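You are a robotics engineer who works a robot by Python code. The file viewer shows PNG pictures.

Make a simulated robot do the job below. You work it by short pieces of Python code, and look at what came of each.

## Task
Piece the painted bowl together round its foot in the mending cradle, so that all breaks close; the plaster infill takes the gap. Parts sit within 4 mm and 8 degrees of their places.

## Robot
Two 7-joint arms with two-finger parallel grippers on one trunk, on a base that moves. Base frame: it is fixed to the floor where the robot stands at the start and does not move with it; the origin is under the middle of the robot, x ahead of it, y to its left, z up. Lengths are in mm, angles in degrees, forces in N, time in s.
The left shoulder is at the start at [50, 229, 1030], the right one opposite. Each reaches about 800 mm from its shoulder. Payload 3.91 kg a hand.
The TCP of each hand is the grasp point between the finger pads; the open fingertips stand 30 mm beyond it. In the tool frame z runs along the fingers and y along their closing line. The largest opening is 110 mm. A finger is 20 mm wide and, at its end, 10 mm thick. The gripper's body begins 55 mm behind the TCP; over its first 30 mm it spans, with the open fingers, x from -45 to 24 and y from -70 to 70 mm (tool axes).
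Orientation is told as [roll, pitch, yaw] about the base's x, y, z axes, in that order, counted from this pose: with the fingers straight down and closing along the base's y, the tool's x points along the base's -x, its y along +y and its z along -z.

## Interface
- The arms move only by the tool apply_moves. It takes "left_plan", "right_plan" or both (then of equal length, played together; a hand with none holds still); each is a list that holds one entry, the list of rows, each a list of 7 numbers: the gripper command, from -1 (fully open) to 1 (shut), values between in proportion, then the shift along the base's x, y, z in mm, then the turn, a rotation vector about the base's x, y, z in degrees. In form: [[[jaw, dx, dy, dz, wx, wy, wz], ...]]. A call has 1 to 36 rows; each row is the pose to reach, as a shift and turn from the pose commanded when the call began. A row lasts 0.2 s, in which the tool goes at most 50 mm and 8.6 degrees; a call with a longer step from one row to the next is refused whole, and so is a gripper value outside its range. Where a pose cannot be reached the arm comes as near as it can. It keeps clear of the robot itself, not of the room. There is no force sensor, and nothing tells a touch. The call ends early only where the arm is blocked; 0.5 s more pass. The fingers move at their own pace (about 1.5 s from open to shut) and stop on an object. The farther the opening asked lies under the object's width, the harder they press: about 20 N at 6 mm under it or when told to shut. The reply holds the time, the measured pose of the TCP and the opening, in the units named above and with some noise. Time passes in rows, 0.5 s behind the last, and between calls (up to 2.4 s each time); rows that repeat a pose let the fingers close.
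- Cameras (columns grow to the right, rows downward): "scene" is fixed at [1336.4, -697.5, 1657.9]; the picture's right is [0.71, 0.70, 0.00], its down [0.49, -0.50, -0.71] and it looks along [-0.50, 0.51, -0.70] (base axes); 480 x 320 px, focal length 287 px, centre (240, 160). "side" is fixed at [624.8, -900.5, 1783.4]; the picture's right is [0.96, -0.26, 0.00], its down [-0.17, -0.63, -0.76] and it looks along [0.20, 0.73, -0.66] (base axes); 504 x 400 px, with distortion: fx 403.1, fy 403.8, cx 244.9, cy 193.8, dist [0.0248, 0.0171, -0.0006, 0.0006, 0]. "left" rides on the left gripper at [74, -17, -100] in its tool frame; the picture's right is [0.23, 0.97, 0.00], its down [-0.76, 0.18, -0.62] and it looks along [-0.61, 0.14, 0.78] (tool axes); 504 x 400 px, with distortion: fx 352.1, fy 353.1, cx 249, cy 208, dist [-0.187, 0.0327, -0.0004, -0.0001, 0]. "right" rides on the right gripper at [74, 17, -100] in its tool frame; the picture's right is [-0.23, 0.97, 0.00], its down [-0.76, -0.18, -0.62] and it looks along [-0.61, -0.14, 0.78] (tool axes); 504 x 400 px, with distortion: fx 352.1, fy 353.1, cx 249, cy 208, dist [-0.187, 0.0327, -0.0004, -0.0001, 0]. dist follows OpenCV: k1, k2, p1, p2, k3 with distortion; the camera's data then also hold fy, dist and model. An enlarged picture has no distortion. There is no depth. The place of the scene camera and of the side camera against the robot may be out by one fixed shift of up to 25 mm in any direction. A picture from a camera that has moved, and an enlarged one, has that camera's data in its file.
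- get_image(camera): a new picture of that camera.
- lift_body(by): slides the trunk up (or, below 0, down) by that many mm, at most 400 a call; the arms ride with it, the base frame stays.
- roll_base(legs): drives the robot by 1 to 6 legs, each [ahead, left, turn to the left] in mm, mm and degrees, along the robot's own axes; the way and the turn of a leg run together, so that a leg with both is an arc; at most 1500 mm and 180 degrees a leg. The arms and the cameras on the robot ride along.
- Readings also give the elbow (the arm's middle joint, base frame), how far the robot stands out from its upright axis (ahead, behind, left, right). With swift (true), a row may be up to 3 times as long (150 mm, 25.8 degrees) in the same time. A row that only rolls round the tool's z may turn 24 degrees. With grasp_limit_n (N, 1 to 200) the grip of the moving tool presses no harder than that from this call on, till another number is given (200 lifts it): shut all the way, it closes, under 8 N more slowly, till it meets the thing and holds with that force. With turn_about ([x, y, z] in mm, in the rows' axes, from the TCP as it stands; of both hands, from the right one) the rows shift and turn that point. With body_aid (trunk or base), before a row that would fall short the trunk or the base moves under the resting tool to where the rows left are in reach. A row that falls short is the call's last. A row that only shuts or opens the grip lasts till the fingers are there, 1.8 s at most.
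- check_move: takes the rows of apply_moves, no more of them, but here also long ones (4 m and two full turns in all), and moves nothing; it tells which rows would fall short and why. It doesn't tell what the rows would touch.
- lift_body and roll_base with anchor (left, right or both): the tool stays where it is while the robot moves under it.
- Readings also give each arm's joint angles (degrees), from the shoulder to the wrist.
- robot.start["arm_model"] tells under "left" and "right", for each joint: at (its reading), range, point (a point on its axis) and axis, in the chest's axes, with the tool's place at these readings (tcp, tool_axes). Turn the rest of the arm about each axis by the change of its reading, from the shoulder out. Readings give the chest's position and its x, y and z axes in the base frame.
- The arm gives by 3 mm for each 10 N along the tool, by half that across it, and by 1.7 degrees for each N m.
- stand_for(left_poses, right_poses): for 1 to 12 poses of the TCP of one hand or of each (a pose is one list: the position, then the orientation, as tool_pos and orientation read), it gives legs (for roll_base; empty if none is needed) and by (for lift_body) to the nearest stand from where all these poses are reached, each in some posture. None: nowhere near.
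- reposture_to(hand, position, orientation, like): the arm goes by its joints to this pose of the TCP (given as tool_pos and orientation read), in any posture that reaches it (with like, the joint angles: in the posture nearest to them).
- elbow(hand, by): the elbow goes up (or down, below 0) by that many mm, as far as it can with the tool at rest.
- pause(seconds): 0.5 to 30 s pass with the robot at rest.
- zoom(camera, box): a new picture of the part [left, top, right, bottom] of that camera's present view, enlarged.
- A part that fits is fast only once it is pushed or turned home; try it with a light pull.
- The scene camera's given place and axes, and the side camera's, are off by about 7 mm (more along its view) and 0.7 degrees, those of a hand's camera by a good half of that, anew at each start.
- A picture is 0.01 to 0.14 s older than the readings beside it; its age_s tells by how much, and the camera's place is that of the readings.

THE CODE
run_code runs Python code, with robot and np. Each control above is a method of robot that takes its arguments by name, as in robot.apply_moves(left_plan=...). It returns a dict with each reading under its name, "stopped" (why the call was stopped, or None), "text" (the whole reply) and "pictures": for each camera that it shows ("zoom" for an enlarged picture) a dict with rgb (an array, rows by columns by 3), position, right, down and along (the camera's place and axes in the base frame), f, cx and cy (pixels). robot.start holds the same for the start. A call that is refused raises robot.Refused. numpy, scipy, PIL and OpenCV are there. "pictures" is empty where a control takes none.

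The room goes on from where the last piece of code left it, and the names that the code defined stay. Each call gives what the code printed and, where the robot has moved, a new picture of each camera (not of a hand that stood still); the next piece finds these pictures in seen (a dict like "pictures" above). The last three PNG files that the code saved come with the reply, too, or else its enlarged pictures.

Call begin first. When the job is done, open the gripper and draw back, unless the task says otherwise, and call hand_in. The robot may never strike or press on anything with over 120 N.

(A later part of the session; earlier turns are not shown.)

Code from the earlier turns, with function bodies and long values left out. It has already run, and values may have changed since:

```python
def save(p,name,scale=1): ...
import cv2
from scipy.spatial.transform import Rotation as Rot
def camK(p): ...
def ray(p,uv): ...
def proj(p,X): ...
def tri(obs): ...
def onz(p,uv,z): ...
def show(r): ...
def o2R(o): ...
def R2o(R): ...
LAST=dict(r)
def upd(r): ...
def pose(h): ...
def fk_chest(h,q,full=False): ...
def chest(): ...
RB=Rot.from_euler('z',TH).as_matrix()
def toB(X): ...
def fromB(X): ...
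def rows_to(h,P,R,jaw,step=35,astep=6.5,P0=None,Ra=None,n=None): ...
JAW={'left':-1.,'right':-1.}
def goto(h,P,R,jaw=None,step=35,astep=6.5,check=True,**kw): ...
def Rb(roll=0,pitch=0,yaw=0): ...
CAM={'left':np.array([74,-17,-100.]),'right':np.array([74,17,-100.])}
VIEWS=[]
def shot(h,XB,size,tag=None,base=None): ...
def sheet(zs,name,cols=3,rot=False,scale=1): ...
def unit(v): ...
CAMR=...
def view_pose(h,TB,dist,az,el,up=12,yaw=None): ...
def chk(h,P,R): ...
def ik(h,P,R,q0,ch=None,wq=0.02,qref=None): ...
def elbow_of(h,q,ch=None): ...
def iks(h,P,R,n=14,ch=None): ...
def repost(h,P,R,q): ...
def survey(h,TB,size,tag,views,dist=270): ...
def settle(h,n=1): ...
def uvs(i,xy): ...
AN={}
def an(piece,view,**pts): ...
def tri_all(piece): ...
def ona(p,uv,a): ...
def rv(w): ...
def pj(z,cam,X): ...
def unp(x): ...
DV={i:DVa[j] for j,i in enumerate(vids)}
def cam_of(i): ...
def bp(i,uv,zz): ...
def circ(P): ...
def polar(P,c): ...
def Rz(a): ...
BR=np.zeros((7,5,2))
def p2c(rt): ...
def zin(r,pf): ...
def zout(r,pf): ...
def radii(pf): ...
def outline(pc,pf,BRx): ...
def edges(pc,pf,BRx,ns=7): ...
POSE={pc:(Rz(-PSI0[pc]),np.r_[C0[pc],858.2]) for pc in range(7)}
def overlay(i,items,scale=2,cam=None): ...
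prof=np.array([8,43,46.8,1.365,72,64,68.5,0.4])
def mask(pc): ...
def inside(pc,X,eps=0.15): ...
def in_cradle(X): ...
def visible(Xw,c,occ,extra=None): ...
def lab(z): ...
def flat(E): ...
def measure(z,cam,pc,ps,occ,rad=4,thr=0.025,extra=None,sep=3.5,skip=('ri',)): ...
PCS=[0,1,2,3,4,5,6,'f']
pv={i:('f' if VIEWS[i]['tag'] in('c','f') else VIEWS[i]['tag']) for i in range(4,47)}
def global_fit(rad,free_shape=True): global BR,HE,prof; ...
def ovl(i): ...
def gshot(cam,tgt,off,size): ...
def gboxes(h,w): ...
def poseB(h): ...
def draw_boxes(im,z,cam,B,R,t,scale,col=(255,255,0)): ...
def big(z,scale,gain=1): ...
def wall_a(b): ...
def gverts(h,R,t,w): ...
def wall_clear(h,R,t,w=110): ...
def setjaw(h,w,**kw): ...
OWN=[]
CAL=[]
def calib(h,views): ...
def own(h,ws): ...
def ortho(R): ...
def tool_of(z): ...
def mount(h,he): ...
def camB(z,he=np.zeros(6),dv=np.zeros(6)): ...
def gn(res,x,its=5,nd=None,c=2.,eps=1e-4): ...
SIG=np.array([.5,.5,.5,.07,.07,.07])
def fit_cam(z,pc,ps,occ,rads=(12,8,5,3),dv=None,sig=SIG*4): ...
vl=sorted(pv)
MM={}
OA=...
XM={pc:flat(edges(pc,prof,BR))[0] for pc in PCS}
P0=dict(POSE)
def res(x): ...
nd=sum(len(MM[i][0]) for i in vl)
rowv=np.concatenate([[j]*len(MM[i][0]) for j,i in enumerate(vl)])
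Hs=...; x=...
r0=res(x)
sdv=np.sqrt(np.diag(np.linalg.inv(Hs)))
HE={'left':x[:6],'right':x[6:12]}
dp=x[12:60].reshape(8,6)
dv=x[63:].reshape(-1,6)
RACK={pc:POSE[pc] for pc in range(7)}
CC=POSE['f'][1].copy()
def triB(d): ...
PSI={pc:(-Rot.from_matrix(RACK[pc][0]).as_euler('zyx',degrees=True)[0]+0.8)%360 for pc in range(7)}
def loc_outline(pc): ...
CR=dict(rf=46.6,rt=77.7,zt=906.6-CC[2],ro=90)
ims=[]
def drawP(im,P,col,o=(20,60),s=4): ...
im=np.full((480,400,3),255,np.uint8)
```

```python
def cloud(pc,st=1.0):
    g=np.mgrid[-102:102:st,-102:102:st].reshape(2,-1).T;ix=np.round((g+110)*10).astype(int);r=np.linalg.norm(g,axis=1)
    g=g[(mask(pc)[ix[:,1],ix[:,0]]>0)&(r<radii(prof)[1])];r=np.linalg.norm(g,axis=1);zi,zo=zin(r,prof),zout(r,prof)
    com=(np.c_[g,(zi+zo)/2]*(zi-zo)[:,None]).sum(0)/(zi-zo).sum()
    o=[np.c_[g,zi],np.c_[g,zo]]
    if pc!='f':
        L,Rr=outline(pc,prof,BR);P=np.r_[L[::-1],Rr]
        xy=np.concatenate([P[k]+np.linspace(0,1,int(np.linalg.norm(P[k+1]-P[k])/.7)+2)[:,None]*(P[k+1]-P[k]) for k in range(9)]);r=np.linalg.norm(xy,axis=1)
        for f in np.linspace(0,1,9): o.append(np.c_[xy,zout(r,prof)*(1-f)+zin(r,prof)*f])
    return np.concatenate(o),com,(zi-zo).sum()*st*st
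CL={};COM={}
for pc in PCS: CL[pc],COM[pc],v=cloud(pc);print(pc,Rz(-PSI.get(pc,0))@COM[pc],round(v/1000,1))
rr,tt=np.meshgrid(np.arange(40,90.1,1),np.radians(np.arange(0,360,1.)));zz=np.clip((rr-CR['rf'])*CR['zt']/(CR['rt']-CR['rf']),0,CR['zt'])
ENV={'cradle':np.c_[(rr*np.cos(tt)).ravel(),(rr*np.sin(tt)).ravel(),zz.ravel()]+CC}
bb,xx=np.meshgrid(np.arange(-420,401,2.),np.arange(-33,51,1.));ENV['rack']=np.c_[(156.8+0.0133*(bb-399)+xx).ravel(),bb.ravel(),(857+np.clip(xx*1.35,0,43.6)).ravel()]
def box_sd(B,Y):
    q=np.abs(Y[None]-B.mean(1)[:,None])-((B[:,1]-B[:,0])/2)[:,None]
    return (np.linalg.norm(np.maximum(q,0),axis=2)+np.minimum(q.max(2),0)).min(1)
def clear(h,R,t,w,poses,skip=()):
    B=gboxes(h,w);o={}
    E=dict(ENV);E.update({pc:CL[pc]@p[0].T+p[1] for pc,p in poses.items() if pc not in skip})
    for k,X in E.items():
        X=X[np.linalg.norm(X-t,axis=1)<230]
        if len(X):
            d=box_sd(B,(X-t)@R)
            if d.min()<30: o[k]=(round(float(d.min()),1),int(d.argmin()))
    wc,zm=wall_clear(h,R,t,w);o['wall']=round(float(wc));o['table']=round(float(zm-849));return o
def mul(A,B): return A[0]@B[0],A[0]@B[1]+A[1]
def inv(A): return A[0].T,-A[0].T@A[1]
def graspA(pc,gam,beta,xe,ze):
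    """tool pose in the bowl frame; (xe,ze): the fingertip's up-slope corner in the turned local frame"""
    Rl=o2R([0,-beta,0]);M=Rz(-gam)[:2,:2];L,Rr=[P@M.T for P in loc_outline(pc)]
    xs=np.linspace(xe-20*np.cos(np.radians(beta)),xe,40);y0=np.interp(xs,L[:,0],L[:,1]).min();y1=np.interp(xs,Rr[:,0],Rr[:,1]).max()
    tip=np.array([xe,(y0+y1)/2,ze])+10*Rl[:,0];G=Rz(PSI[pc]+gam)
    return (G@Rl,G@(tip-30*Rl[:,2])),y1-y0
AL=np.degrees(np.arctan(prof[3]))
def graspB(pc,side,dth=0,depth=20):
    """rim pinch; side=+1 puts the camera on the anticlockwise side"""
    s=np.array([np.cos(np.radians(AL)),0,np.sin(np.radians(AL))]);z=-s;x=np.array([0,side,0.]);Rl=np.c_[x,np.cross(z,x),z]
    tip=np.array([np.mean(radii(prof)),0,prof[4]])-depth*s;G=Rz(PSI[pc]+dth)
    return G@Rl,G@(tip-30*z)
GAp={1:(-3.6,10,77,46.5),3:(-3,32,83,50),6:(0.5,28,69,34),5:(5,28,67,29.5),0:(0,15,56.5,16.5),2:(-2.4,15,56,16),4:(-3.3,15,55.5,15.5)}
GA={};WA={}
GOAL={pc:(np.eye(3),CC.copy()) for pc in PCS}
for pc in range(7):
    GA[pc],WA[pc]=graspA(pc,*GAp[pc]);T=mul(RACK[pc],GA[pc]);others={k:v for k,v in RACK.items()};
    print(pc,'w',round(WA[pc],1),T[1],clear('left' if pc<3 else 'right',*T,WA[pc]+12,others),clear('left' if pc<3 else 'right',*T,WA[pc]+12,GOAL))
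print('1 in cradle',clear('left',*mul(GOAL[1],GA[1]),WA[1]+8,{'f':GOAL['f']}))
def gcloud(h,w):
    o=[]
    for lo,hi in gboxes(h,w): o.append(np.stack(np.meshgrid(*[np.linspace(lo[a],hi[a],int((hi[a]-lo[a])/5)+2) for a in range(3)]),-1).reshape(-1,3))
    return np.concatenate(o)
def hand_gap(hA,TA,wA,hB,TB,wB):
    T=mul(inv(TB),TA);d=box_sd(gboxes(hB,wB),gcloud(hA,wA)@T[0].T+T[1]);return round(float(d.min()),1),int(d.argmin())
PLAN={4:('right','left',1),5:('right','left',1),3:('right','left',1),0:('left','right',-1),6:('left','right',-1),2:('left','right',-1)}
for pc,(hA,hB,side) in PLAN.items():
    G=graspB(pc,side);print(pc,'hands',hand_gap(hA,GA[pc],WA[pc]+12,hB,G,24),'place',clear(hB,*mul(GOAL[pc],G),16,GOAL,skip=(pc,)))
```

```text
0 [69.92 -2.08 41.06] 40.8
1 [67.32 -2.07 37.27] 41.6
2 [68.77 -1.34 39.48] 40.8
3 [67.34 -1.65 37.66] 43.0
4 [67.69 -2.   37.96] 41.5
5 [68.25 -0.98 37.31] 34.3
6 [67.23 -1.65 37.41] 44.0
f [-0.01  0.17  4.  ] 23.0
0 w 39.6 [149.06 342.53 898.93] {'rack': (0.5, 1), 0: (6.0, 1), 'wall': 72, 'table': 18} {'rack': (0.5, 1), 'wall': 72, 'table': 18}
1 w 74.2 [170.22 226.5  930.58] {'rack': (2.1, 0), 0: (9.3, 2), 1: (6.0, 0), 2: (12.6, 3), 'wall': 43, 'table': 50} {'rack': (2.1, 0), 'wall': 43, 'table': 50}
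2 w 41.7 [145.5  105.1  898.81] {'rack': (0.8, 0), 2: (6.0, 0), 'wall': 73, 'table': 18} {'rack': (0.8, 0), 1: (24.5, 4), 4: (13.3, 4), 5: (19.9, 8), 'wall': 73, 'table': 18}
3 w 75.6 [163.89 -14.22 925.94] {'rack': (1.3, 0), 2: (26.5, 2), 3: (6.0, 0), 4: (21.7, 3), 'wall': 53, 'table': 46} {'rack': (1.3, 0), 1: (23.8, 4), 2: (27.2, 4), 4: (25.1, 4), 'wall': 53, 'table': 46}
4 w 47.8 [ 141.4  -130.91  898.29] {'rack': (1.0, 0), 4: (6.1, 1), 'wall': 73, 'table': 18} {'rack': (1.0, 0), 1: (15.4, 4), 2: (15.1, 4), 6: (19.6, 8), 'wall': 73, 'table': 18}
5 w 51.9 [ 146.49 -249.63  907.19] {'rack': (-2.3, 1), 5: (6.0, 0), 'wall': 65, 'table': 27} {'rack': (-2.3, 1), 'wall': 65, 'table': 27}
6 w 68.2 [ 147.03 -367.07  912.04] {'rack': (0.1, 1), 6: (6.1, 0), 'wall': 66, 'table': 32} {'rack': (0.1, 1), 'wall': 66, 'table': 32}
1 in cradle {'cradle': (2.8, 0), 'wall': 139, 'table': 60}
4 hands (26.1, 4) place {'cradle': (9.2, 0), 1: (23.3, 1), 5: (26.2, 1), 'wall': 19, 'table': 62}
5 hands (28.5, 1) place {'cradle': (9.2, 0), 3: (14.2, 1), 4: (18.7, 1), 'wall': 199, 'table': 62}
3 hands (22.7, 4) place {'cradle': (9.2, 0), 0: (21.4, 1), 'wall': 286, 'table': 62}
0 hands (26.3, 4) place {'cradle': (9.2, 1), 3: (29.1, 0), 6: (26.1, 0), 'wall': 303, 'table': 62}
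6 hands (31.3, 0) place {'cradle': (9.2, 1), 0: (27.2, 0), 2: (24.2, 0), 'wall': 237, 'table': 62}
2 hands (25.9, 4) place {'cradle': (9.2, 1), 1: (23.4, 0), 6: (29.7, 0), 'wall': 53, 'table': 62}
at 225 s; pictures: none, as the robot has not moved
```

```python
GAp={1:(-3.6,10,77,46.5),3:(-3,32,83,51.5),6:(0.5,28,69,37.5),5:(-2,35,64,28.5),0:(0,15,56.5,19),2:(-2.4,15,56,18.5),4:(-3.3,15,55.5,17.7)}
for pc in range(7):
    GA[pc],WA[pc]=graspA(pc,*GAp[pc]);print(pc,round(WA[pc],1),clear('left' if pc<3 else 'right',*mul(RACK[pc],GA[pc]),WA[pc]+10,{}))
CUR={};INH={}
def gotoB(h,T,**kw): return goto(h,fromB(T[1]),RB@T[0],**kw)
def back(T,d): return T[0],T[1]-d*T[0][:,2]
def up(T,d): return T[0],T[1]+np.array(d if np.ndim(d) else[0,0,d],float)
def move_rel(h,T0,T1,step=8,astep=3,jaw=None,**kw):
    """move from the true pose T0 to T1 (bench frame), straight"""
    jaw=JAW[h] if jaw is None else jaw
    rows=rows_to(h,fromB(T1[1]),RB@T1[0],jaw,step,astep,P0=fromB(T0[1]),Ra=RB@T0[0]);assert len(rows)<=35
    r=upd(robot.apply_moves(**{h+'_plan':[rows+rows[-1:]]},**kw));JAW[h]=jaw;CUR[h]=T1
    R,t=poseB(h);print(h,'stopped' if r['stopped'] else '',r['stopped'] or '','read-target',(t-T1[1]).round(1),round(np.degrees(Rot.from_matrix(R@T1[0].T).magnitude()),2),'open',LAST[h+'_opening'])
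    return r
def look(h,X,size):
    z=shot(h,X,size,'l');z['hands']={k:(poseB(k),LAST[k+'_opening']) for k in JAW};return z
def grip_occ(z,dv):
    hs=[]
    for k,(T,w) in z['hands'].items():
        B=gboxes(k,max(w-1.5,0))
        if k==z['cam']:
            R,t=tool_of(z);T=(rv(dv[3:])@R,t+dv[:3]);B=B[:5];B[4,1,2]=-61
        B[:4,0,0]-=1;B[:4,1,0]+=1;B[:4,1,2]+=1;B[[0,2],1,1]+=2;B[[1,3],0,1]-=2
        hs.append((T,B))
    def f(S):
        h=np.zeros(S.shape[:2],bool)
        for T,B in hs:
            Y=(S-T[1])@T[0]
            for lo,hi in B: h|=((Y>lo)&(Y<hi)).all(-1)
        return h
    return f
def perturb(ps,d,pc):
    c=ps[0]@COM[pc]+ps[1];Q=rv(d[3:]);return Q@ps[0],Q@(ps[1]-c)+c+d[:3]
def fit_scene(zs,sig,poses,rads=(10,7,5,3,3),verbose=True):
    """sig: {piece:(mm,deg)} for the pieces to be fitted; poses: all pieces (occluders too)"""
    pcs=list(sig);grp=[]
    for z in zs:
        key=(z['cam'],tuple(z['position']))
        if key not in grp: grp.append(key)
        z['g']=grp.index(key)
    x=np.zeros(6*len(grp)+6*len(pcs));S=np.concatenate([SIG*1.3]*len(grp)+[np.repeat(sig[p],3) for p in pcs]);ng=6*len(grp)
    def cur(x): o=dict(poses);o.update({p:perturb(poses[p],x[ng+6*k:ng+6*k+6],p) for k,p in enumerate(pcs)});return o
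    for rad in rads:
        ps=cur(x);M=[]
        for z in zs:
            dv=x[6*z['g']:6*z['g']+6];cam=camB(z,HE[z['cam']],dv);ex=grip_occ(z,dv)
            for p in pcs:
                m=measure(z,cam,p,ps[p],ps,rad,thr=.06 if rad>5 else .03,extra=ex,skip=('ri','fo','to') if rad>5 else('ri',))
                if len(m[0]): M.append((z,p,m))
        def res(x):
            ps=cur(x);cams={id(z):camB(z,HE[z['cam']],x[6*z['g']:6*z['g']+6]) for z in zs}
            return np.concatenate([((pj(z,cams[id(z)],XM[p][m[0]]@ps[p][0].T+ps[p][1])-m[1])*m[2]).sum(1)/.6 for z,p,m in M]+[x/S])
        nd=sum(len(m[0]) for _,_,m in M);x,r,Hs=gn(res,x,3,nd,rad/2.)
    ps=cur(x);k=0;st={}
    for z,p,m in M: st.setdefault(p,[]).append(np.abs(r[k:k+len(m[0])])*.6);k+=len(m[0]);z.setdefault('m',{})[p]=m
    for z in zs:
        DV[z['id']]=dv=x[6*z['g']:6*z['g']+6];R,t=tool_of(z);z['true']=CUR[z['cam']]=(rv(dv[3:])@R,t+dv[:3])
    if verbose: print('fit',{p:(len(np.concatenate(v)),round(float(np.median(np.concatenate(v))),2)) for p,v in st.items()},'dv',x[:ng].round(2))
    return ps
def diff(pc,A,B):
    """A against B, in the piece's radial, tangential, up axes: shift of its middle, turn, largest corner shift"""
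    M=B[0]@Rz(PSI.get(pc,0));d=(A[0]@COM[pc]+A[1]-B[0]@COM[pc]-B[1])@M;w=Rot.from_matrix(A[0]@B[0].T).as_rotvec(degrees=True)@M
    mx=np.linalg.norm(XM[pc]@(A[0]-B[0]).T+A[1]-B[1],axis=1).max();return 'd%s w%s max %.1f'%(d.round(2),w.round(2),mx)
def ovs(zs,ps,pcs,name,scale=1.8,cols=2,raw=False):
    ims=[]
    for z in zs:
        im=big(z,scale,1.15);cam=cam_of(z['id']);ex=grip_occ(z,DV.get(z['id'],np.zeros(6)))
        for p in ([] if raw else pcs):
            X=XM[p]@ps[p][0].T+ps[p][1];X=X[visible(X,cam[1],ps,ex)]
            if len(X):
                for uv in pj(z,cam,X): cv2.circle(im,tuple(int(v) for v in np.clip(np.round(((uv+.5)*scale-.5)*16),-1e6,1e6)),16,(0,255,80),-1,cv2.LINE_AA,4)
        ims.append(im)
    sheet(ims,name,min(cols,len(ims)))
def ctr(pc,ps=None): ps=ps or POSE[pc];return ps[0]@COM[pc]+ps[1]
def pre_pick(h,pc):
    T=mul(POSE[pc],GA[pc]);jaw=1-(WA[pc]+12)/55
    gotoB(h,up(back(T,70),[-20,0,20]),jaw=jaw);gotoB(h,back(T,28),step=15);settle(h)
    z=look(h,ctr(pc),130);ps=fit_scene([z],{pc:(.3,.3)},POSE);print(diff(pc,ps[pc],POSE[pc]));POSE[pc]=ps[pc];ovs([z],ps,[pc],'a.png');print(LAST[h+'_joint angles'],LAST[h+'_opening'])
pre_pick('left',1)
```

```text
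0 39.6 {'rack': (1.9, 1), 'wall': 72, 'table': 21}
1 74.2 {'rack': (2.1, 0), 'wall': 43, 'table': 50}
2 41.7 {'rack': (2.2, 0), 'wall': 73, 'table': 21}
3 75.6 {'rack': (2.6, 0), 'wall': 53, 'table': 48}
4 47.8 {'rack': (2.2, 0), 'wall': 73, 'table': 20}
5 52.3 {'rack': (1.9, 0), 'wall': 73, 'table': 24}
6 68.2 {'rack': (1.8, 1), 'wall': 66, 'table': 35}
fit {1: (129, 0.15)} dv [-0.47  0.2  -0.53  0.    0.01 -0.  ]
d[ 0.1  -0.04  0.11] w[ 0.01 -0.01  0.02] max 0.2
[87.6, 27.3, -102.9, 60.5, 90.1, -68.5, 31.5] 86.0
at 230 s; pictures: scene, left, side, a.png
```

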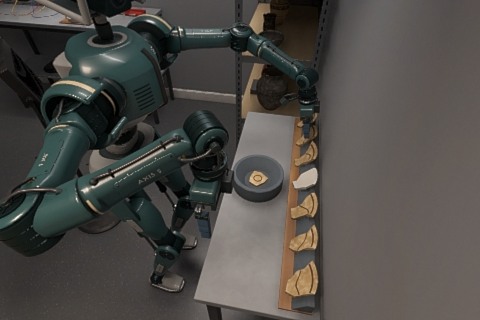

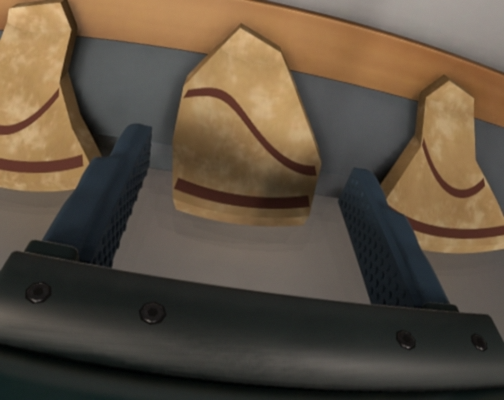

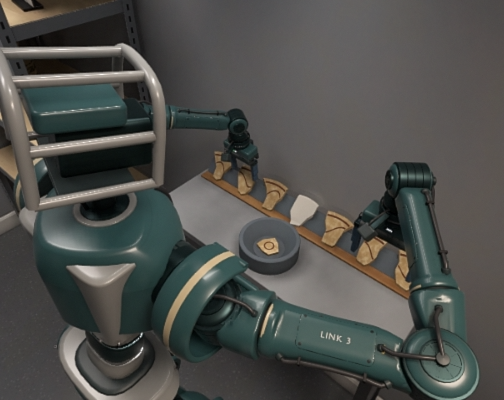

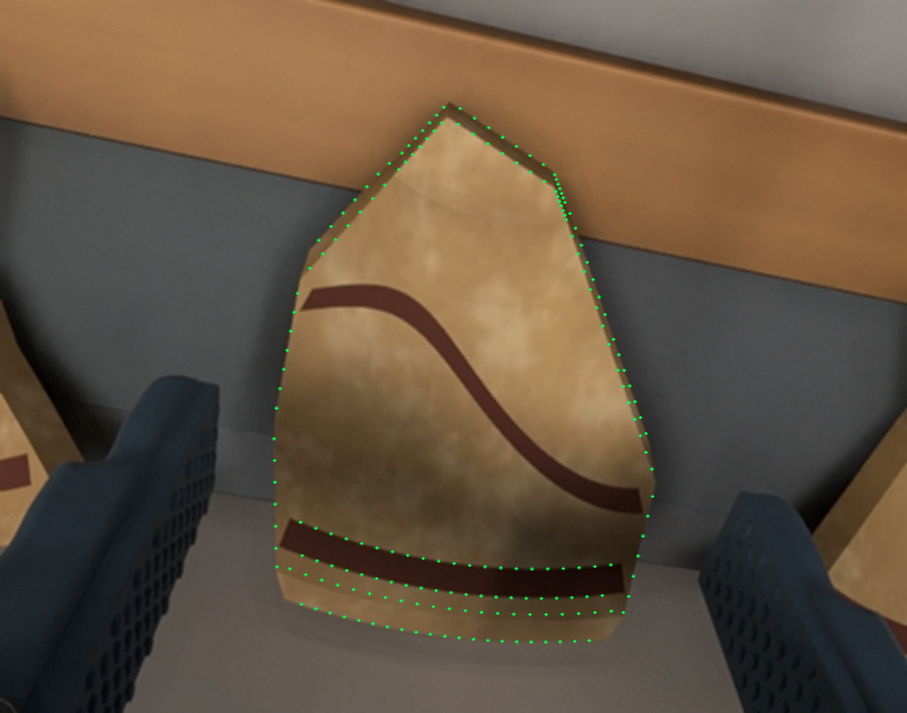

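```python
def tdiff(A,B): return ((A[1]-B[1])@B[0]).round(2),(Rot.from_matrix(A[0]@B[0].T).as_rotvec(degrees=True)@B[0]).round(2)
def descend(h,pc):
    T=mul(POSE[pc],GA[pc]);move_rel(h,CUR[h],back(T,3),step=6)
    z=look(h,ctr(pc),130);ps=fit_scene([z],{pc:(.3,.3)},POSE);print('tool err',tdiff(CUR[h],back(T,3)))
    move_rel(h,CUR[h],T,step=2)
    z=look(h,ctr(pc),130);ps=fit_scene([z],{pc:(.3,.3)},POSE);print('tool err',tdiff(CUR[h],T));return z
def close(h,f=15):
    r=upd(robot.apply_moves(**{h+'_plan':[[[1,0,0,0,0,0,0]]*8]},grasp_limit_n=f));JAW[h]=1.;print('opening',LAST[h+'_opening'],r['stopped'])
z0=descend('left',1);close('left')
z=look('left',ctr(1),130);ps=fit_scene([z],{1:(2,2)},POSE);print(diff(1,ps[1],POSE[1]));ovs([z0,z],ps,[1],'a.png',1.5)
```

```text
left   read-target [ 0.4 -0.4  1.9] 0.35 open 86.0
fit {1: (128, 0.15)} dv [ 0.48 -0.33 -0.67 -0.    0.    0.  ]
tool err (array([-1.03, -0.33, -1.11]), array([ 0.12,  0.25, -0.14]))
left   read-target [-0.2  1.4 -0.9] 0.5 open 86.0
fit {1: (129, 0.17)} dv [-0.33 -1.04 -0.57 -0.01  0.02  0.  ]
tool err (array([ 0.81, -0.05,  0.61]), array([ 0.12, -0.22,  0.44]))
opening 73.6 None
fit {1: (119, 0.2)} dv [ 0.01 -0.11 -0.07 -0.    0.    0.  ]
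d[-0.08  1.06  0.66] w[-0.16 -0.36 -0.28] max 1.4
at 235 s; pictures: scene, left, side, a.png
```

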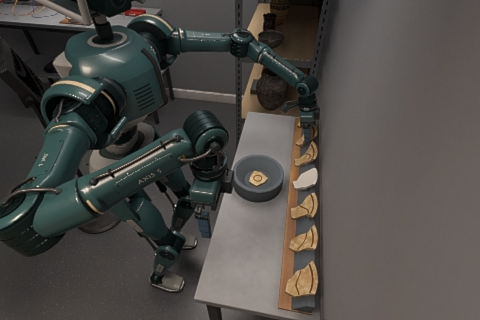

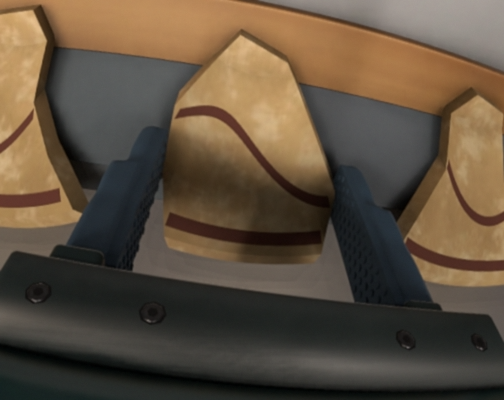

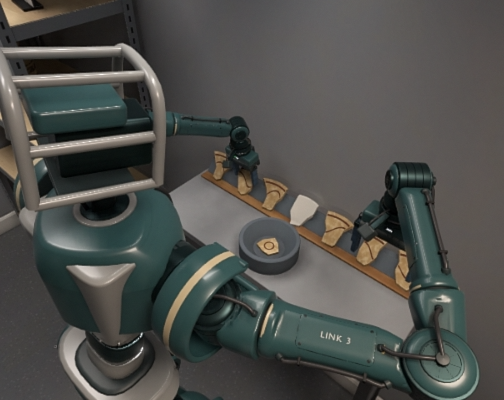

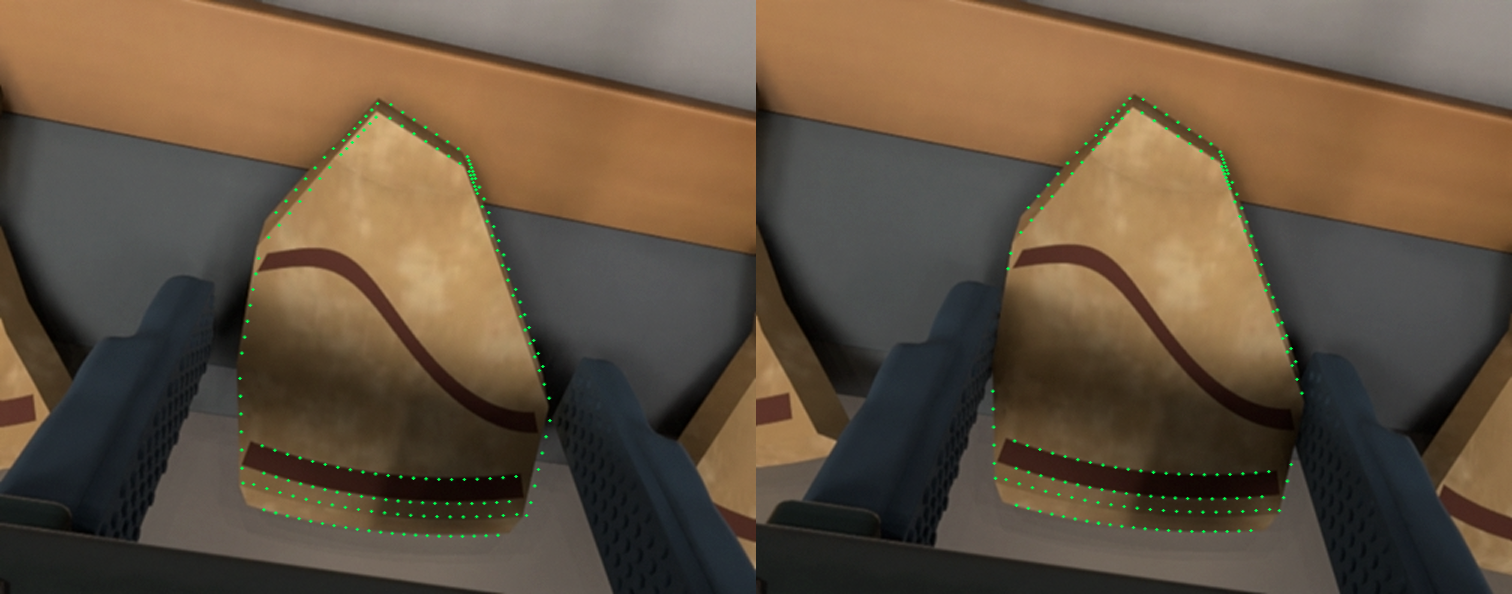

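```python
INH['left']=(1,mul(inv(CUR['left']),ps[1]))
def held_look(h,extra=(),size=130,X=None,sig=(2,2),name='a.png'):
    pc,I=INH[h];P=dict(POSE);P[pc]=mul(poseB(h),I)
    z=look(h,ctr(pc,P[pc]) if X is None else X,size);P[pc]=mul(tool_of(z),I)
    s={pc:sig};s.update({e:(.2,.2) for e in extra});ps=fit_scene([z],s,P)
    I2=mul(inv(CUR[h]),ps[pc]);print('in-hand change',diff(pc,I2,I));INH[h]=(pc,I2);POSE[pc]=ps[pc]
    if name: ovs([z],ps,list(s),name)
    return z,ps
move_rel('left',CUR['left'],up(CUR['left'],[-8,0,20]),step=4);z,ps=held_look('left')
print(diff(1,mul(GA[1],INH['left'][1]),(np.eye(3),np.zeros(3))))
```

```text
left   read-target [-0.4 -0.9  0.5] 0.1 open 73.6
fit {1: (115, 0.2)} dv [-0.  0.  0. -0.  0.  0.]
in-hand change d[ 0.04 -0.   -0.04] w[ 0.05 -0.11 -0.03] max 0.2
d[-0.23  0.05  0.79] w[-0.13 -0.24  0.14] max 1.0
at 237 s; pictures: scene, left, side, a.png
```

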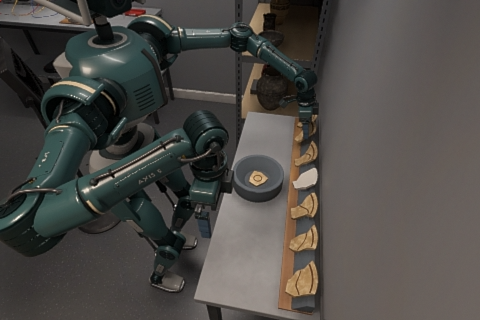

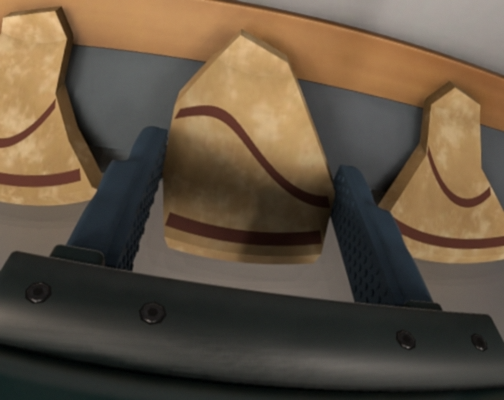

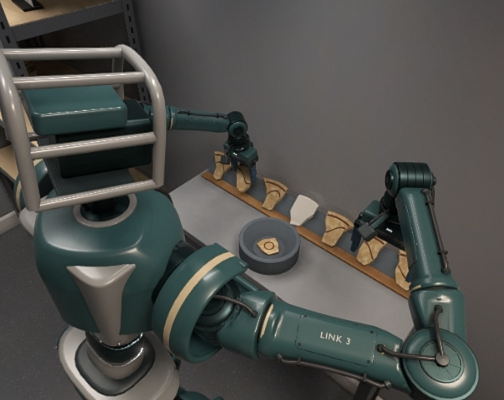

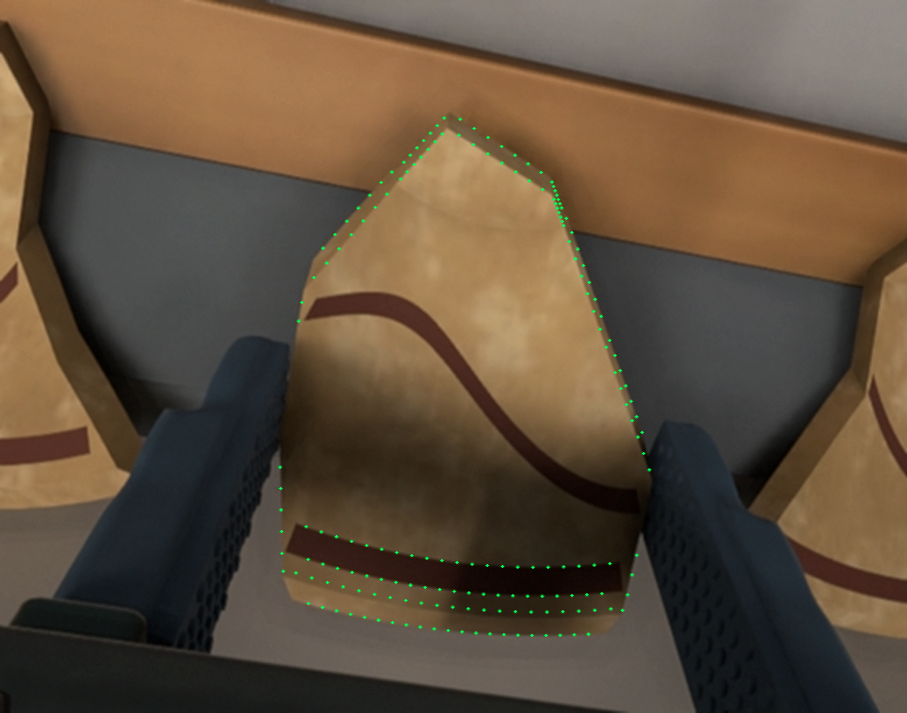

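```python
def tool_for(h,Pp): return mul(Pp,inv(INH[h][1]))
def goal(pc,dr=0,dt=0,dz=0,dyaw=0):
    R,t=POSE['f'];R=R@Rz(dyaw);return R,t+R@Rz(PSI[pc])@np.array([dr,dt,0.])+[0,0,dz]
h='left'
move_rel(h,CUR[h],up(CUR[h],[-30,0,75]),step=15)
move_rel(h,CUR[h],tool_for(h,goal(1,dz=85)),step=20)
move_rel(h,CUR[h],tool_for(h,goal(1,dz=20)),step=12)
def place_look(h,extra=('f',),name='a.png',size=165):
    pc=INH[h][0];X=CC+Rz(PSI[pc])@[32,0,28]
    z,ps=held_look(h,extra,size,X,(.5,.5),name);print('   piece vs goal',diff(pc,ps[pc],ps['f']));return z,ps
z,ps=place_look(h)
for k in range(2):
    robot.pause(seconds=1);settle(h);z,ps=place_look(h,name=None)
for k in range(3):
    move_rel(h,CUR[h],CUR[h]);z,ps=place_look(h,name=None)
```

```text
left   read-target [-0.8 -0.5 -0.7] 0.05 open 73.6
left   read-target [1.2 0.1 0.2] 0.35 open 73.6
left   read-target [-0.1 -0.4 -1. ] 0.32 open 73.6
fit {1: (120, 0.1), 'f': (20, 0.07)} dv [ 0.15 -0.05  0.03 -0.   -0.01  0.  ]
in-hand change d[-0.07 -0.04  0.02] w[-0.01  0.04  0.07] max 0.1
   piece vs goal d[ 0.26  0.09 19.66] w[ 0.18 -0.03  0.41] max 19.8
fit {1: (120, 0.14), 'f': (20, 0.05)} dv [ 0.11 -0.1   0.05 -0.01 -0.    0.  ]
in-hand change d[-0.02  0.02  0.  ] w[0.05 0.01 0.03] max 0.1
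   piece vs goal d[ 0.3   0.18 19.37] w[ 0.22 -0.07  0.42] max 19.5
fit {1: (120, 0.15), 'f': (20, 0.05)} dv [ 0.09 -0.06  0.05 -0.01 -0.    0.  ]
in-hand change d[ 0.03 -0.05 -0.01] w[0.03 0.02 0.03] max 0.1
   piece vs goal d[ 0.29  0.11 19.36] w[ 0.25 -0.06  0.45] max 19.5
left   read-target [-0.3 -0.3 -0.6] 0.08 open 73.6
fit {1: (120, 0.15), 'f': (20, 0.08)} dv [ 0.09 -0.11  0.04 -0.01 -0.    0.  ]
in-hand change d[-0.01  0.05  0.  ] w[0.01 0.01 0.06] max 0.1
   piece vs goal d[ 0.32  0.11 19.35] w[ 0.26 -0.04  0.52] max 19.5
left   read-target [-0.3 -0.3 -0.6] 0.08 open 73.6
fit {1: (120, 0.14), 'f': (20, 0.07)} dv [ 0.08 -0.1   0.05 -0.   -0.    0.01]
in-hand change d[ 0.01  0.02 -0.01] w[-0.03  0.03  0.02] max 0.1
   piece vs goal d[ 0.33  0.12 19.35] w[ 0.23 -0.01  0.54] max 19.5
left   read-target [-0.3 -0.3 -0.6] 0.08 open 73.6
fit {1: (120, 0.14), 'f': (20, 0.05)} dv [ 0.09 -0.05  0.05 -0.01 -0.    0.01]
in-hand change d[ 0.02 -0.06 -0.01] w[ 0.04  0.   -0.02] max 0.1
   piece vs goal d[ 0.3   0.14 19.34] w[ 0.27 -0.01  0.52] max 19.5
at 248 s; pictures: scene, left, side, a.png
```

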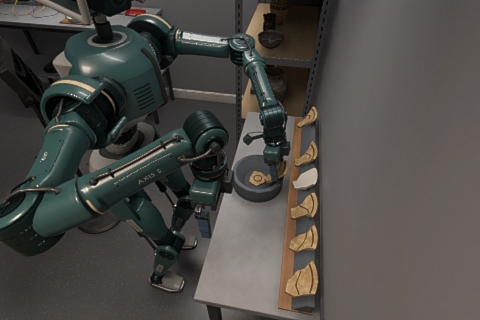

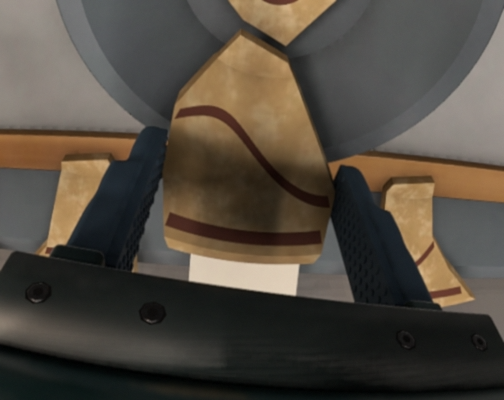

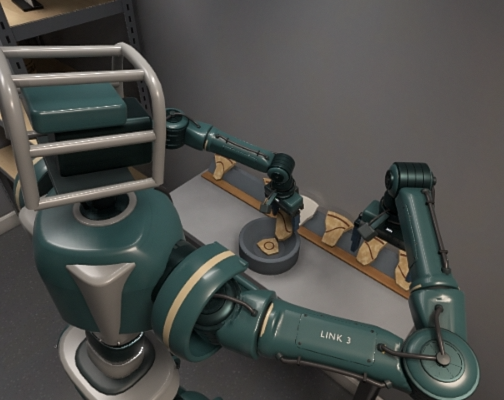

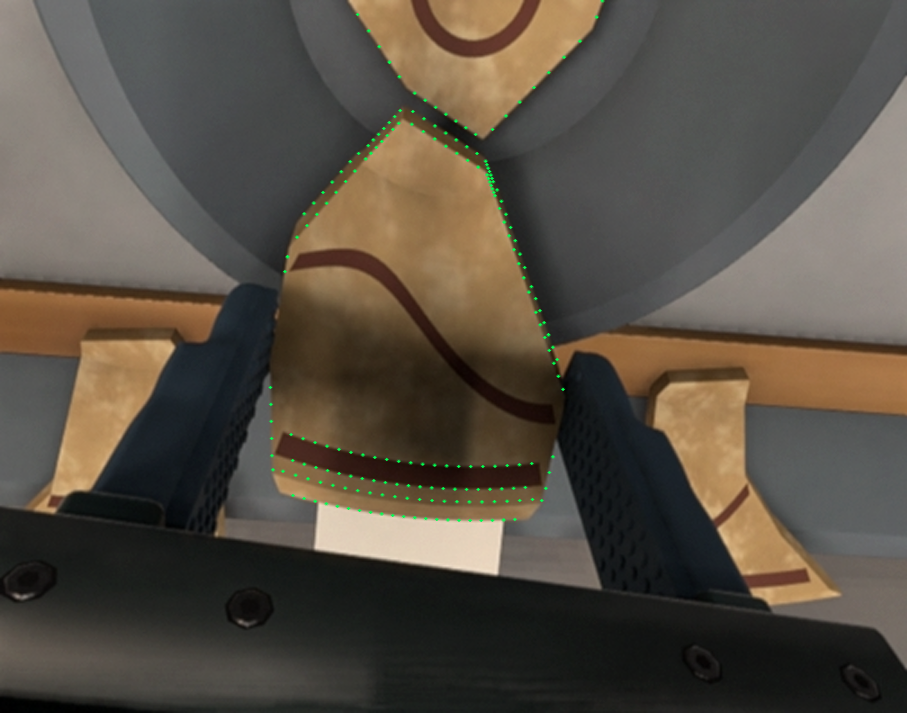

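```python
def step_to(h,Pp,step=3,**kw):
    move_rel(h,CUR[h],tool_for(h,Pp),step=step,astep=1.5);settle(h);return place_look(h,**kw)
z,ps=step_to(h,goal(1,dr=2,dz=9),name=None)
z,ps=step_to(h,goal(1,dr=1,dz=3.5),name=None)
z,ps=step_to(h,goal(1,dr=0.2,dz=1),step=1)
```

```text
left   read-target [-0.2 -0.7 -0.9] 0.2 open 73.6
fit {1: (119, 0.13), 'f': (20, 0.08)} dv [ 0.18  0.11  0.11  0.   -0.   -0.01]
in-hand change d[-0.    0.   -0.01] w[ 0.07 -0.06  0.01] max 0.1
   piece vs goal d[ 2.04 -0.46  8.46] w[ 0.25 -0.02 -0.01] max 8.9
left   read-target [ 1.7 -0.4 -0.3] 0.26 open 73.6
fit {1: (107, 0.13), 'f': (22, 0.06)} dv [-0.28  0.48 -0.01  0.02  0.01 -0.02]
in-hand change d[ 0.09 -0.04 -0.06] w[ 0.03 -0.08 -0.09] max 0.2
   piece vs goal d[1.82 0.34 3.07] w[-0.13 -0.2  -0.09] max 3.6
left   read-target [-0.5 -0.9 -0.7] 0.33 open 73.6
fit {1: (98, 0.13), 'f': (23, 0.58)} dv [ 0.27  0.13  0.19  0.01 -0.01  0.01]
in-hand change d[ 0.06  0.   -0.07] w[-0.14  0.01 -0.02] max 0.2
   piece vs goal d[ 0.02 -0.18  0.62] w[-0.38  0.22 -0.08] max 1.0
at 253 s; pictures: scene, left, side, a.png
```

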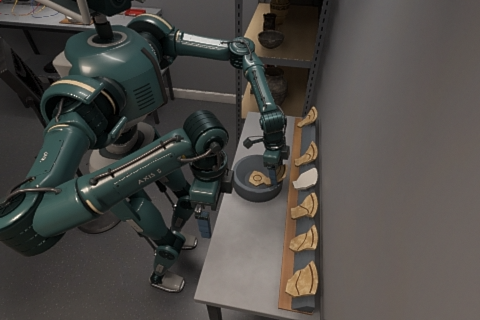

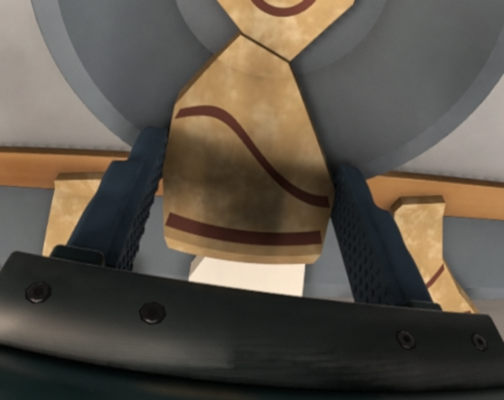

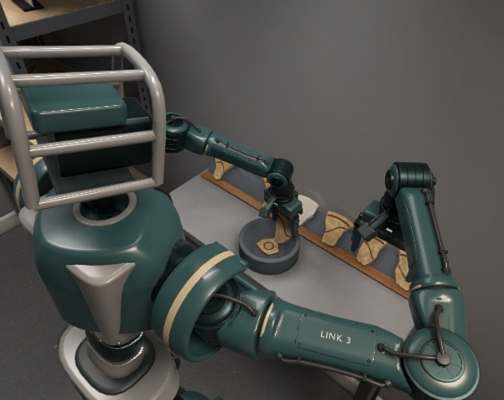

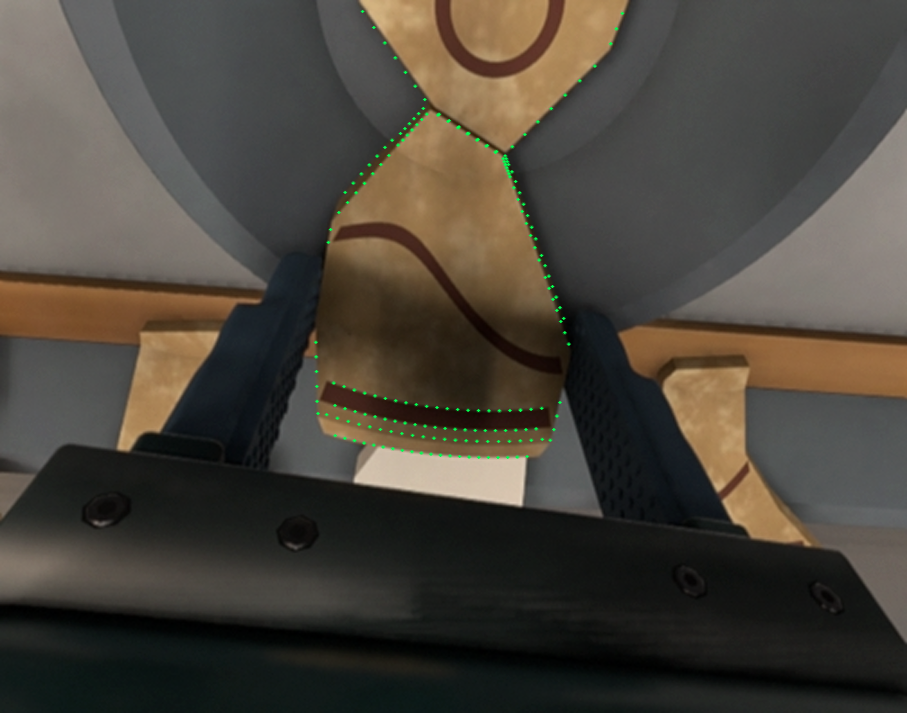

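```python
z2=look('left',CC+[25,0,8],70)
P=dict(POSE);ps=fit_scene([z,z2],{1:(.3,.3),'f':(1.5,1.5)},P);print(diff('f',ps['f'],POSE['f']));print(diff(1,ps[1],POSE['f']))
ovs([z2],ps,[1,'f'],'a.png',2)
save(robot.zoom(camera='side',box=[228,205,312,285])['pictures']['zoom'],'b.png',1.5)
```

```text
fit {1: (167, 0.14), 'f': (40, 0.55)} dv [ 0.12  0.01  0.23 -0.01 -0.02  0.  ]
d[-0.59  0.04 -0.27] w[-0.68 -2.76 -1.47] max 2.0
d[-0.06 -0.34  0.55] w[-0.31  0.52 -0.14] max 1.2
at 253 s; pictures: a.png, b.png
```

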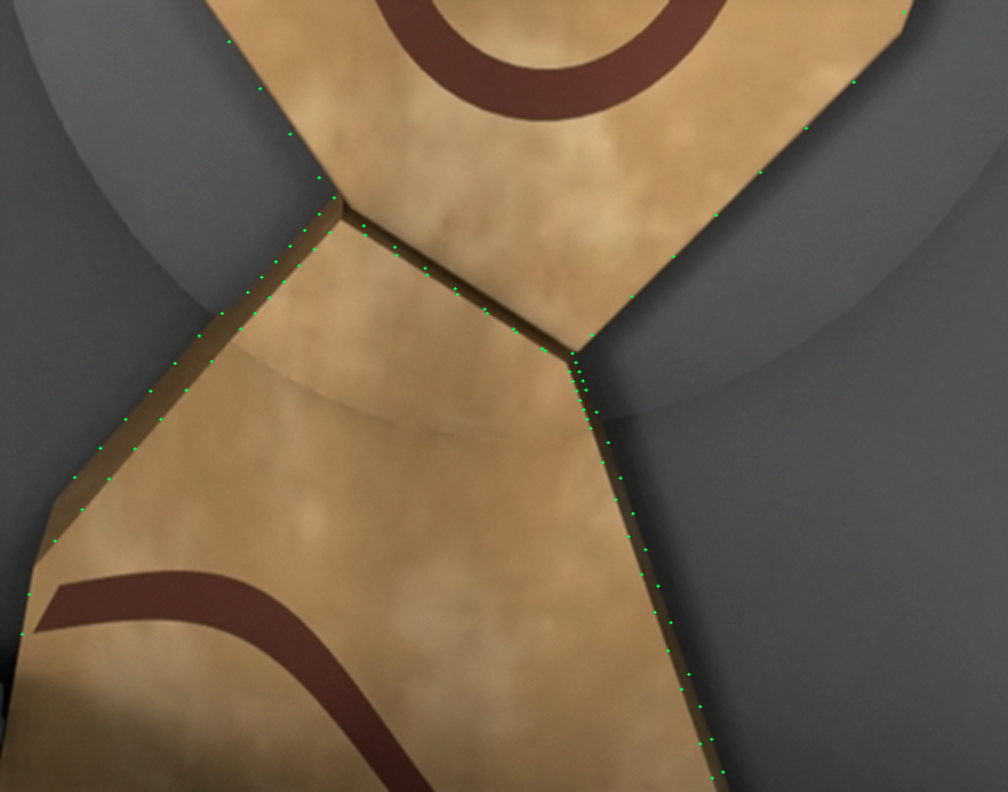

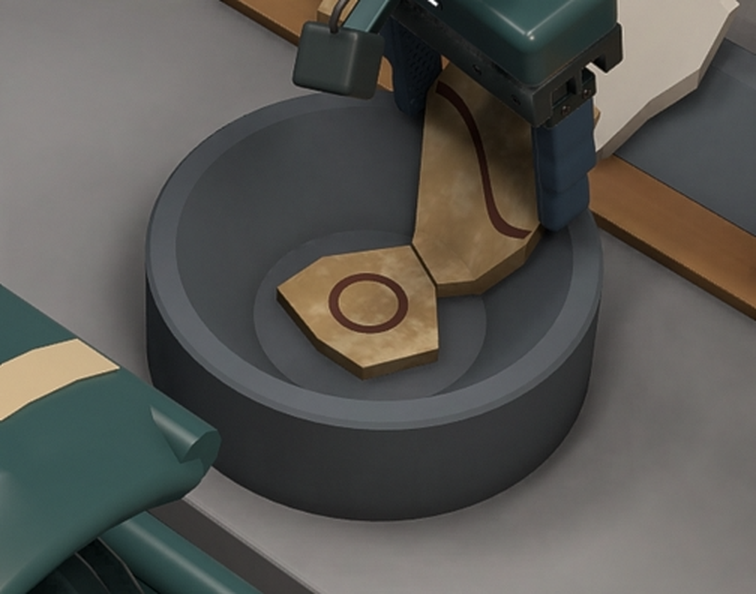

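```python
_edges0=edges
def circle(r,z,n=48): a=np.linspace(0,2*np.pi,n,endpoint=False);return np.c_[r*np.cos(a),r*np.sin(a),np.full(n,z)]
RING=[15.95,12.0]
def edges(pc,pf,BRx,ns=7):
    if pc=='c': return [('cf',circle(CR['rf'],.05,60)),('ct',circle(CR['rt'],CR['zt'],90))]
    E=_edges0(pc,pf,BRx,ns)
    if pc=='f': E+=[('g0',circle(RING[0],8.1,24)),('g1',circle(RING[1],8.1,24))]
    return E
_inside0=inside
def inside(pc,X,eps=.15): return np.zeros(X.shape[:-1],bool) if pc=='c' else _inside0(pc,X,eps)
COM['c']=np.zeros(3);CRAD=(np.eye(3),CC.copy())
# refine the circles on the early views of the undisturbed foot
rows={'cf':[],'ct':[],'g0':[],'g1':[]};P={'f':CRAD,'c':CRAD}
for i in [i for i in vl if pv[i]=='f']:
    z=VIEWS[i]
    for pc in 'cf':
        X,_,nm=flat(edges(pc,prof,BR));ix,uv,n,off=measure(z,cam_of(i),pc,CRAD,P,4,thr=.02)
        for k in rows:
            m=nm[ix]==k
            if m.any(): rows[k].append((i,X[ix][m],uv[m],n[m]))
for k,l in rows.items():
    def res(x): return np.concatenate([((pj(VIEWS[i],cam_of(i),X*[1+x[0]/np.hypot(*X[0,:2])]*np.array([1,1,0])+[x[2],x[3],X[0,2]+x[1]]+CC)-uv)*n).sum(1) for i,X,uv,n in l])
    nd=len(res(np.zeros(4)));x,r,_=gn(res,np.zeros(4),4,nd,1);print(k,nd,x,np.median(np.abs(r)))
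    if k=='cf': CR['rf']+=x[0]
    if k=='ct': CR['rt']+=x[0];CR['zt']+=x[1]
    if k[0]=='g': RING[int(k[1])]+=x[0]
print(CR,RING)
XM={pc:flat(edges(pc,prof,BR))[0] for pc in PCS+['c']};POSE['c']=CRAD
_fs=fit_scene
import inspect
PLANAR=np.array([1.5,1.5,.02,.02,.02,2]);FIX=np.full(6,.01)
def fit_scene(zs,sig,poses,rads=(10,7,5,3,3),verbose=True):
    pcs=list(sig);grp=[]
    for z in zs:
        key=(z['cam'],tuple(z['position']))
        if key not in grp: grp.append(key)
        z['g']=grp.index(key)
    x=np.zeros(6*len(grp)+6*len(pcs));S=np.concatenate([SIG*1.3]*len(grp)+[np.repeat(sig[p],3) if len(sig[p])==2 else sig[p] for p in pcs]);ng=6*len(grp)
    def cur(x): o=dict(poses);o.update({p:perturb(poses[p],x[ng+6*k:ng+6*k+6],p) for k,p in enumerate(pcs)});return o
    for rad in rads:
        ps=cur(x);M=[]
        for z in zs:
            dv=x[6*z['g']:6*z['g']+6];cam=camB(z,HE[z['cam']],dv);ex=grip_occ(z,dv)
            for p in pcs:
                m=measure(z,cam,p,ps[p],ps,rad,thr=.015 if p=='c' else .06 if rad>5 else .03,extra=ex,skip=('ri','fo','to') if rad>5 else('ri','fo'))
                if len(m[0]): M.append((z,p,m))
        def res(x):
            ps=cur(x);cams={id(z):camB(z,HE[z['cam']],x[6*z['g']:6*z['g']+6]) for z in zs}
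            return np.concatenate([((pj(z,cams[id(z)],XM[p][m[0]]@ps[p][0].T+ps[p][1])-m[1])*m[2]).sum(1)/.6 for z,p,m in M]+[x/S])
        nd=sum(len(m[0]) for _,_,m in M);x,r,Hs=gn(res,x,3,nd,rad/2.)
    ps=cur(x);k=0;st={}
    for z,p,m in M: st.setdefault(p,[]).append(np.abs(r[k:k+len(m[0])])*.6);k+=len(m[0])
    for z in zs:
        DV[z['id']]=dv=x[6*z['g']:6*z['g']+6];R,t=tool_of(z);z['true']=CUR[z['cam']]=(rv(dv[3:])@R,t+dv[:3])
    if verbose: print('fit',{p:(len(np.concatenate(v)),round(float(np.median(np.concatenate(v))),2)) for p,v in st.items()},'dv',x[:ng].round(1))
    return ps
z3=look('left',CC+[10,0,15],230)
ps=fit_scene([z,z3],{1:(1,1),'f':PLANAR,'c':FIX},POSE);print(diff('f',ps['f'],CRAD));print(diff(1,ps[1],CRAD))
ovs([z,z3],ps,[1,'f','c'],'a.png',1.8)
```

```text
cf 1619 [ 0.08 -0.04 -0.   -0.03] 0.11627048087150794
ct 954 [ 0.21  0.69 -0.    0.02] 0.14244343234708523
g0 672 [ 0.02  0.11  0.02 -0.01] 0.12028708135661781
g1 672 [-0.02  0.11  0.02 -0.02] 0.10118751997552813
{'rf': np.float64(46.682075020509934), 'rt': np.float64(77.91062842224633), 'zt': np.float64(40.95356118194559), 'ro': 90} [np.float64(15.965363117965945), np.float64(11.982014726667408)]
Traceback (most recent call last):
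  File "code37", line 57, in <module>
    z3=look('left',CC+[10,0,15],230)
  File "code31", line 16, in look
    z=shot(h,X,size,'l');z['hands']={k:(poseB(k),LAST[k+'_opening']) for k in JAW};return z
  File "code8", line 10, in shot
    r=robot.zoom(camera=h,box=[float(u-ww),float(v-hh),float(u+ww),float(v+hh)])
Refused: -172.0519592349949 is not a number from 0 to 504
at 253 s; pictures: none, as the robot has not moved
```

```python
def shot(h,XB,size,tag=None,base=None):
    p=base if base is not None else robot.get_image(camera=h)['pictures'][h]
    X=fromB(XB);uv=proj(p,X)[0];d=np.linalg.norm(X-np.array(p['position']));H,W=p['rgb'].shape[:2]
    hh=min(p['f']*size/d/2,H/2-1);ww=hh*W/H
    u=np.clip(uv[0],ww+.1,W-ww-.1);v=np.clip(uv[1],hh+.1,H-hh-.1)
    z=robot.zoom(camera=h,box=[float(u-ww),float(v-hh),float(u+ww),float(v+hh)])['pictures']['zoom'];z['cam']=h;z['tag']=tag
    if h in JAW: z['tcp']=pose(h)
    z['id']=len(VIEWS);VIEWS.append(z);return z
z3=look('left',CC+[10,0,15],230)
ps=fit_scene([z,z3],{1:(1,1),'f':PLANAR,'c':FIX},POSE);print(diff('f',ps['f'],CRAD));print(diff(1,ps[1],CRAD))
ovs([z,z3],ps,[1,'f','c'],'a.png',1.8)
```

```text
Traceback (most recent call last):
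  File "code38", line 10, in <module>
    ps=fit_scene([z,z3],{1:(1,1),'f':PLANAR,'c':FIX},POSE);print(diff('f',ps['f'],CRAD));print(diff(1,ps[1],CRAD))
  File "code37", line 43, in fit_scene
    dv=x[6*z['g']:6*z['g']+6];cam=camB(z,HE[z['cam']],dv);ex=grip_occ(z,dv)
                                                             ~~~~~~~~^^^^^^
  File "code31", line 19, in grip_occ
    for k,(T,w) in z['hands'].items():
                   ~^^^^^^^^^
KeyError: 'hands'
at 253 s; pictures: 507_zoom.png
```

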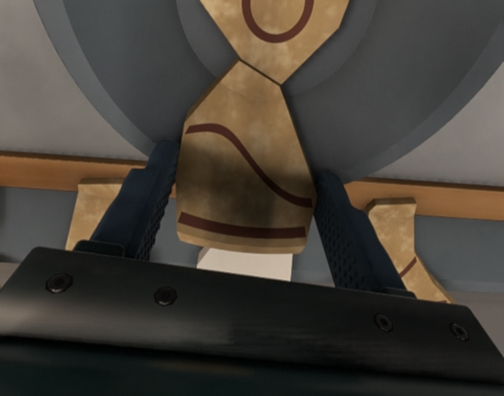

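```python
z4=look('left',CC+[35,0,15],120)
ps=fit_scene([z4,z3],{1:(1,1),'f':PLANAR,'c':FIX},POSE);print(diff('f',ps['f'],CRAD));print(diff(1,ps[1],CRAD))
ovs([z4,z3],ps,[1,'f','c'],'a.png',1.8)
```

```text
fit {1: (216, 0.15), 'f': (82, 0.13), 'c': (76, 0.13)} dv [ 0.3  0.1  0.4  0.  -0.  -0. ]
d[-0.95  0.41 -0.  ] w[-0.02 -0.    0.18] max 1.1
d[-0.11 -0.33  0.94] w[-0.52  0.15 -0.33] max 1.4
at 253 s; pictures: a.png
```

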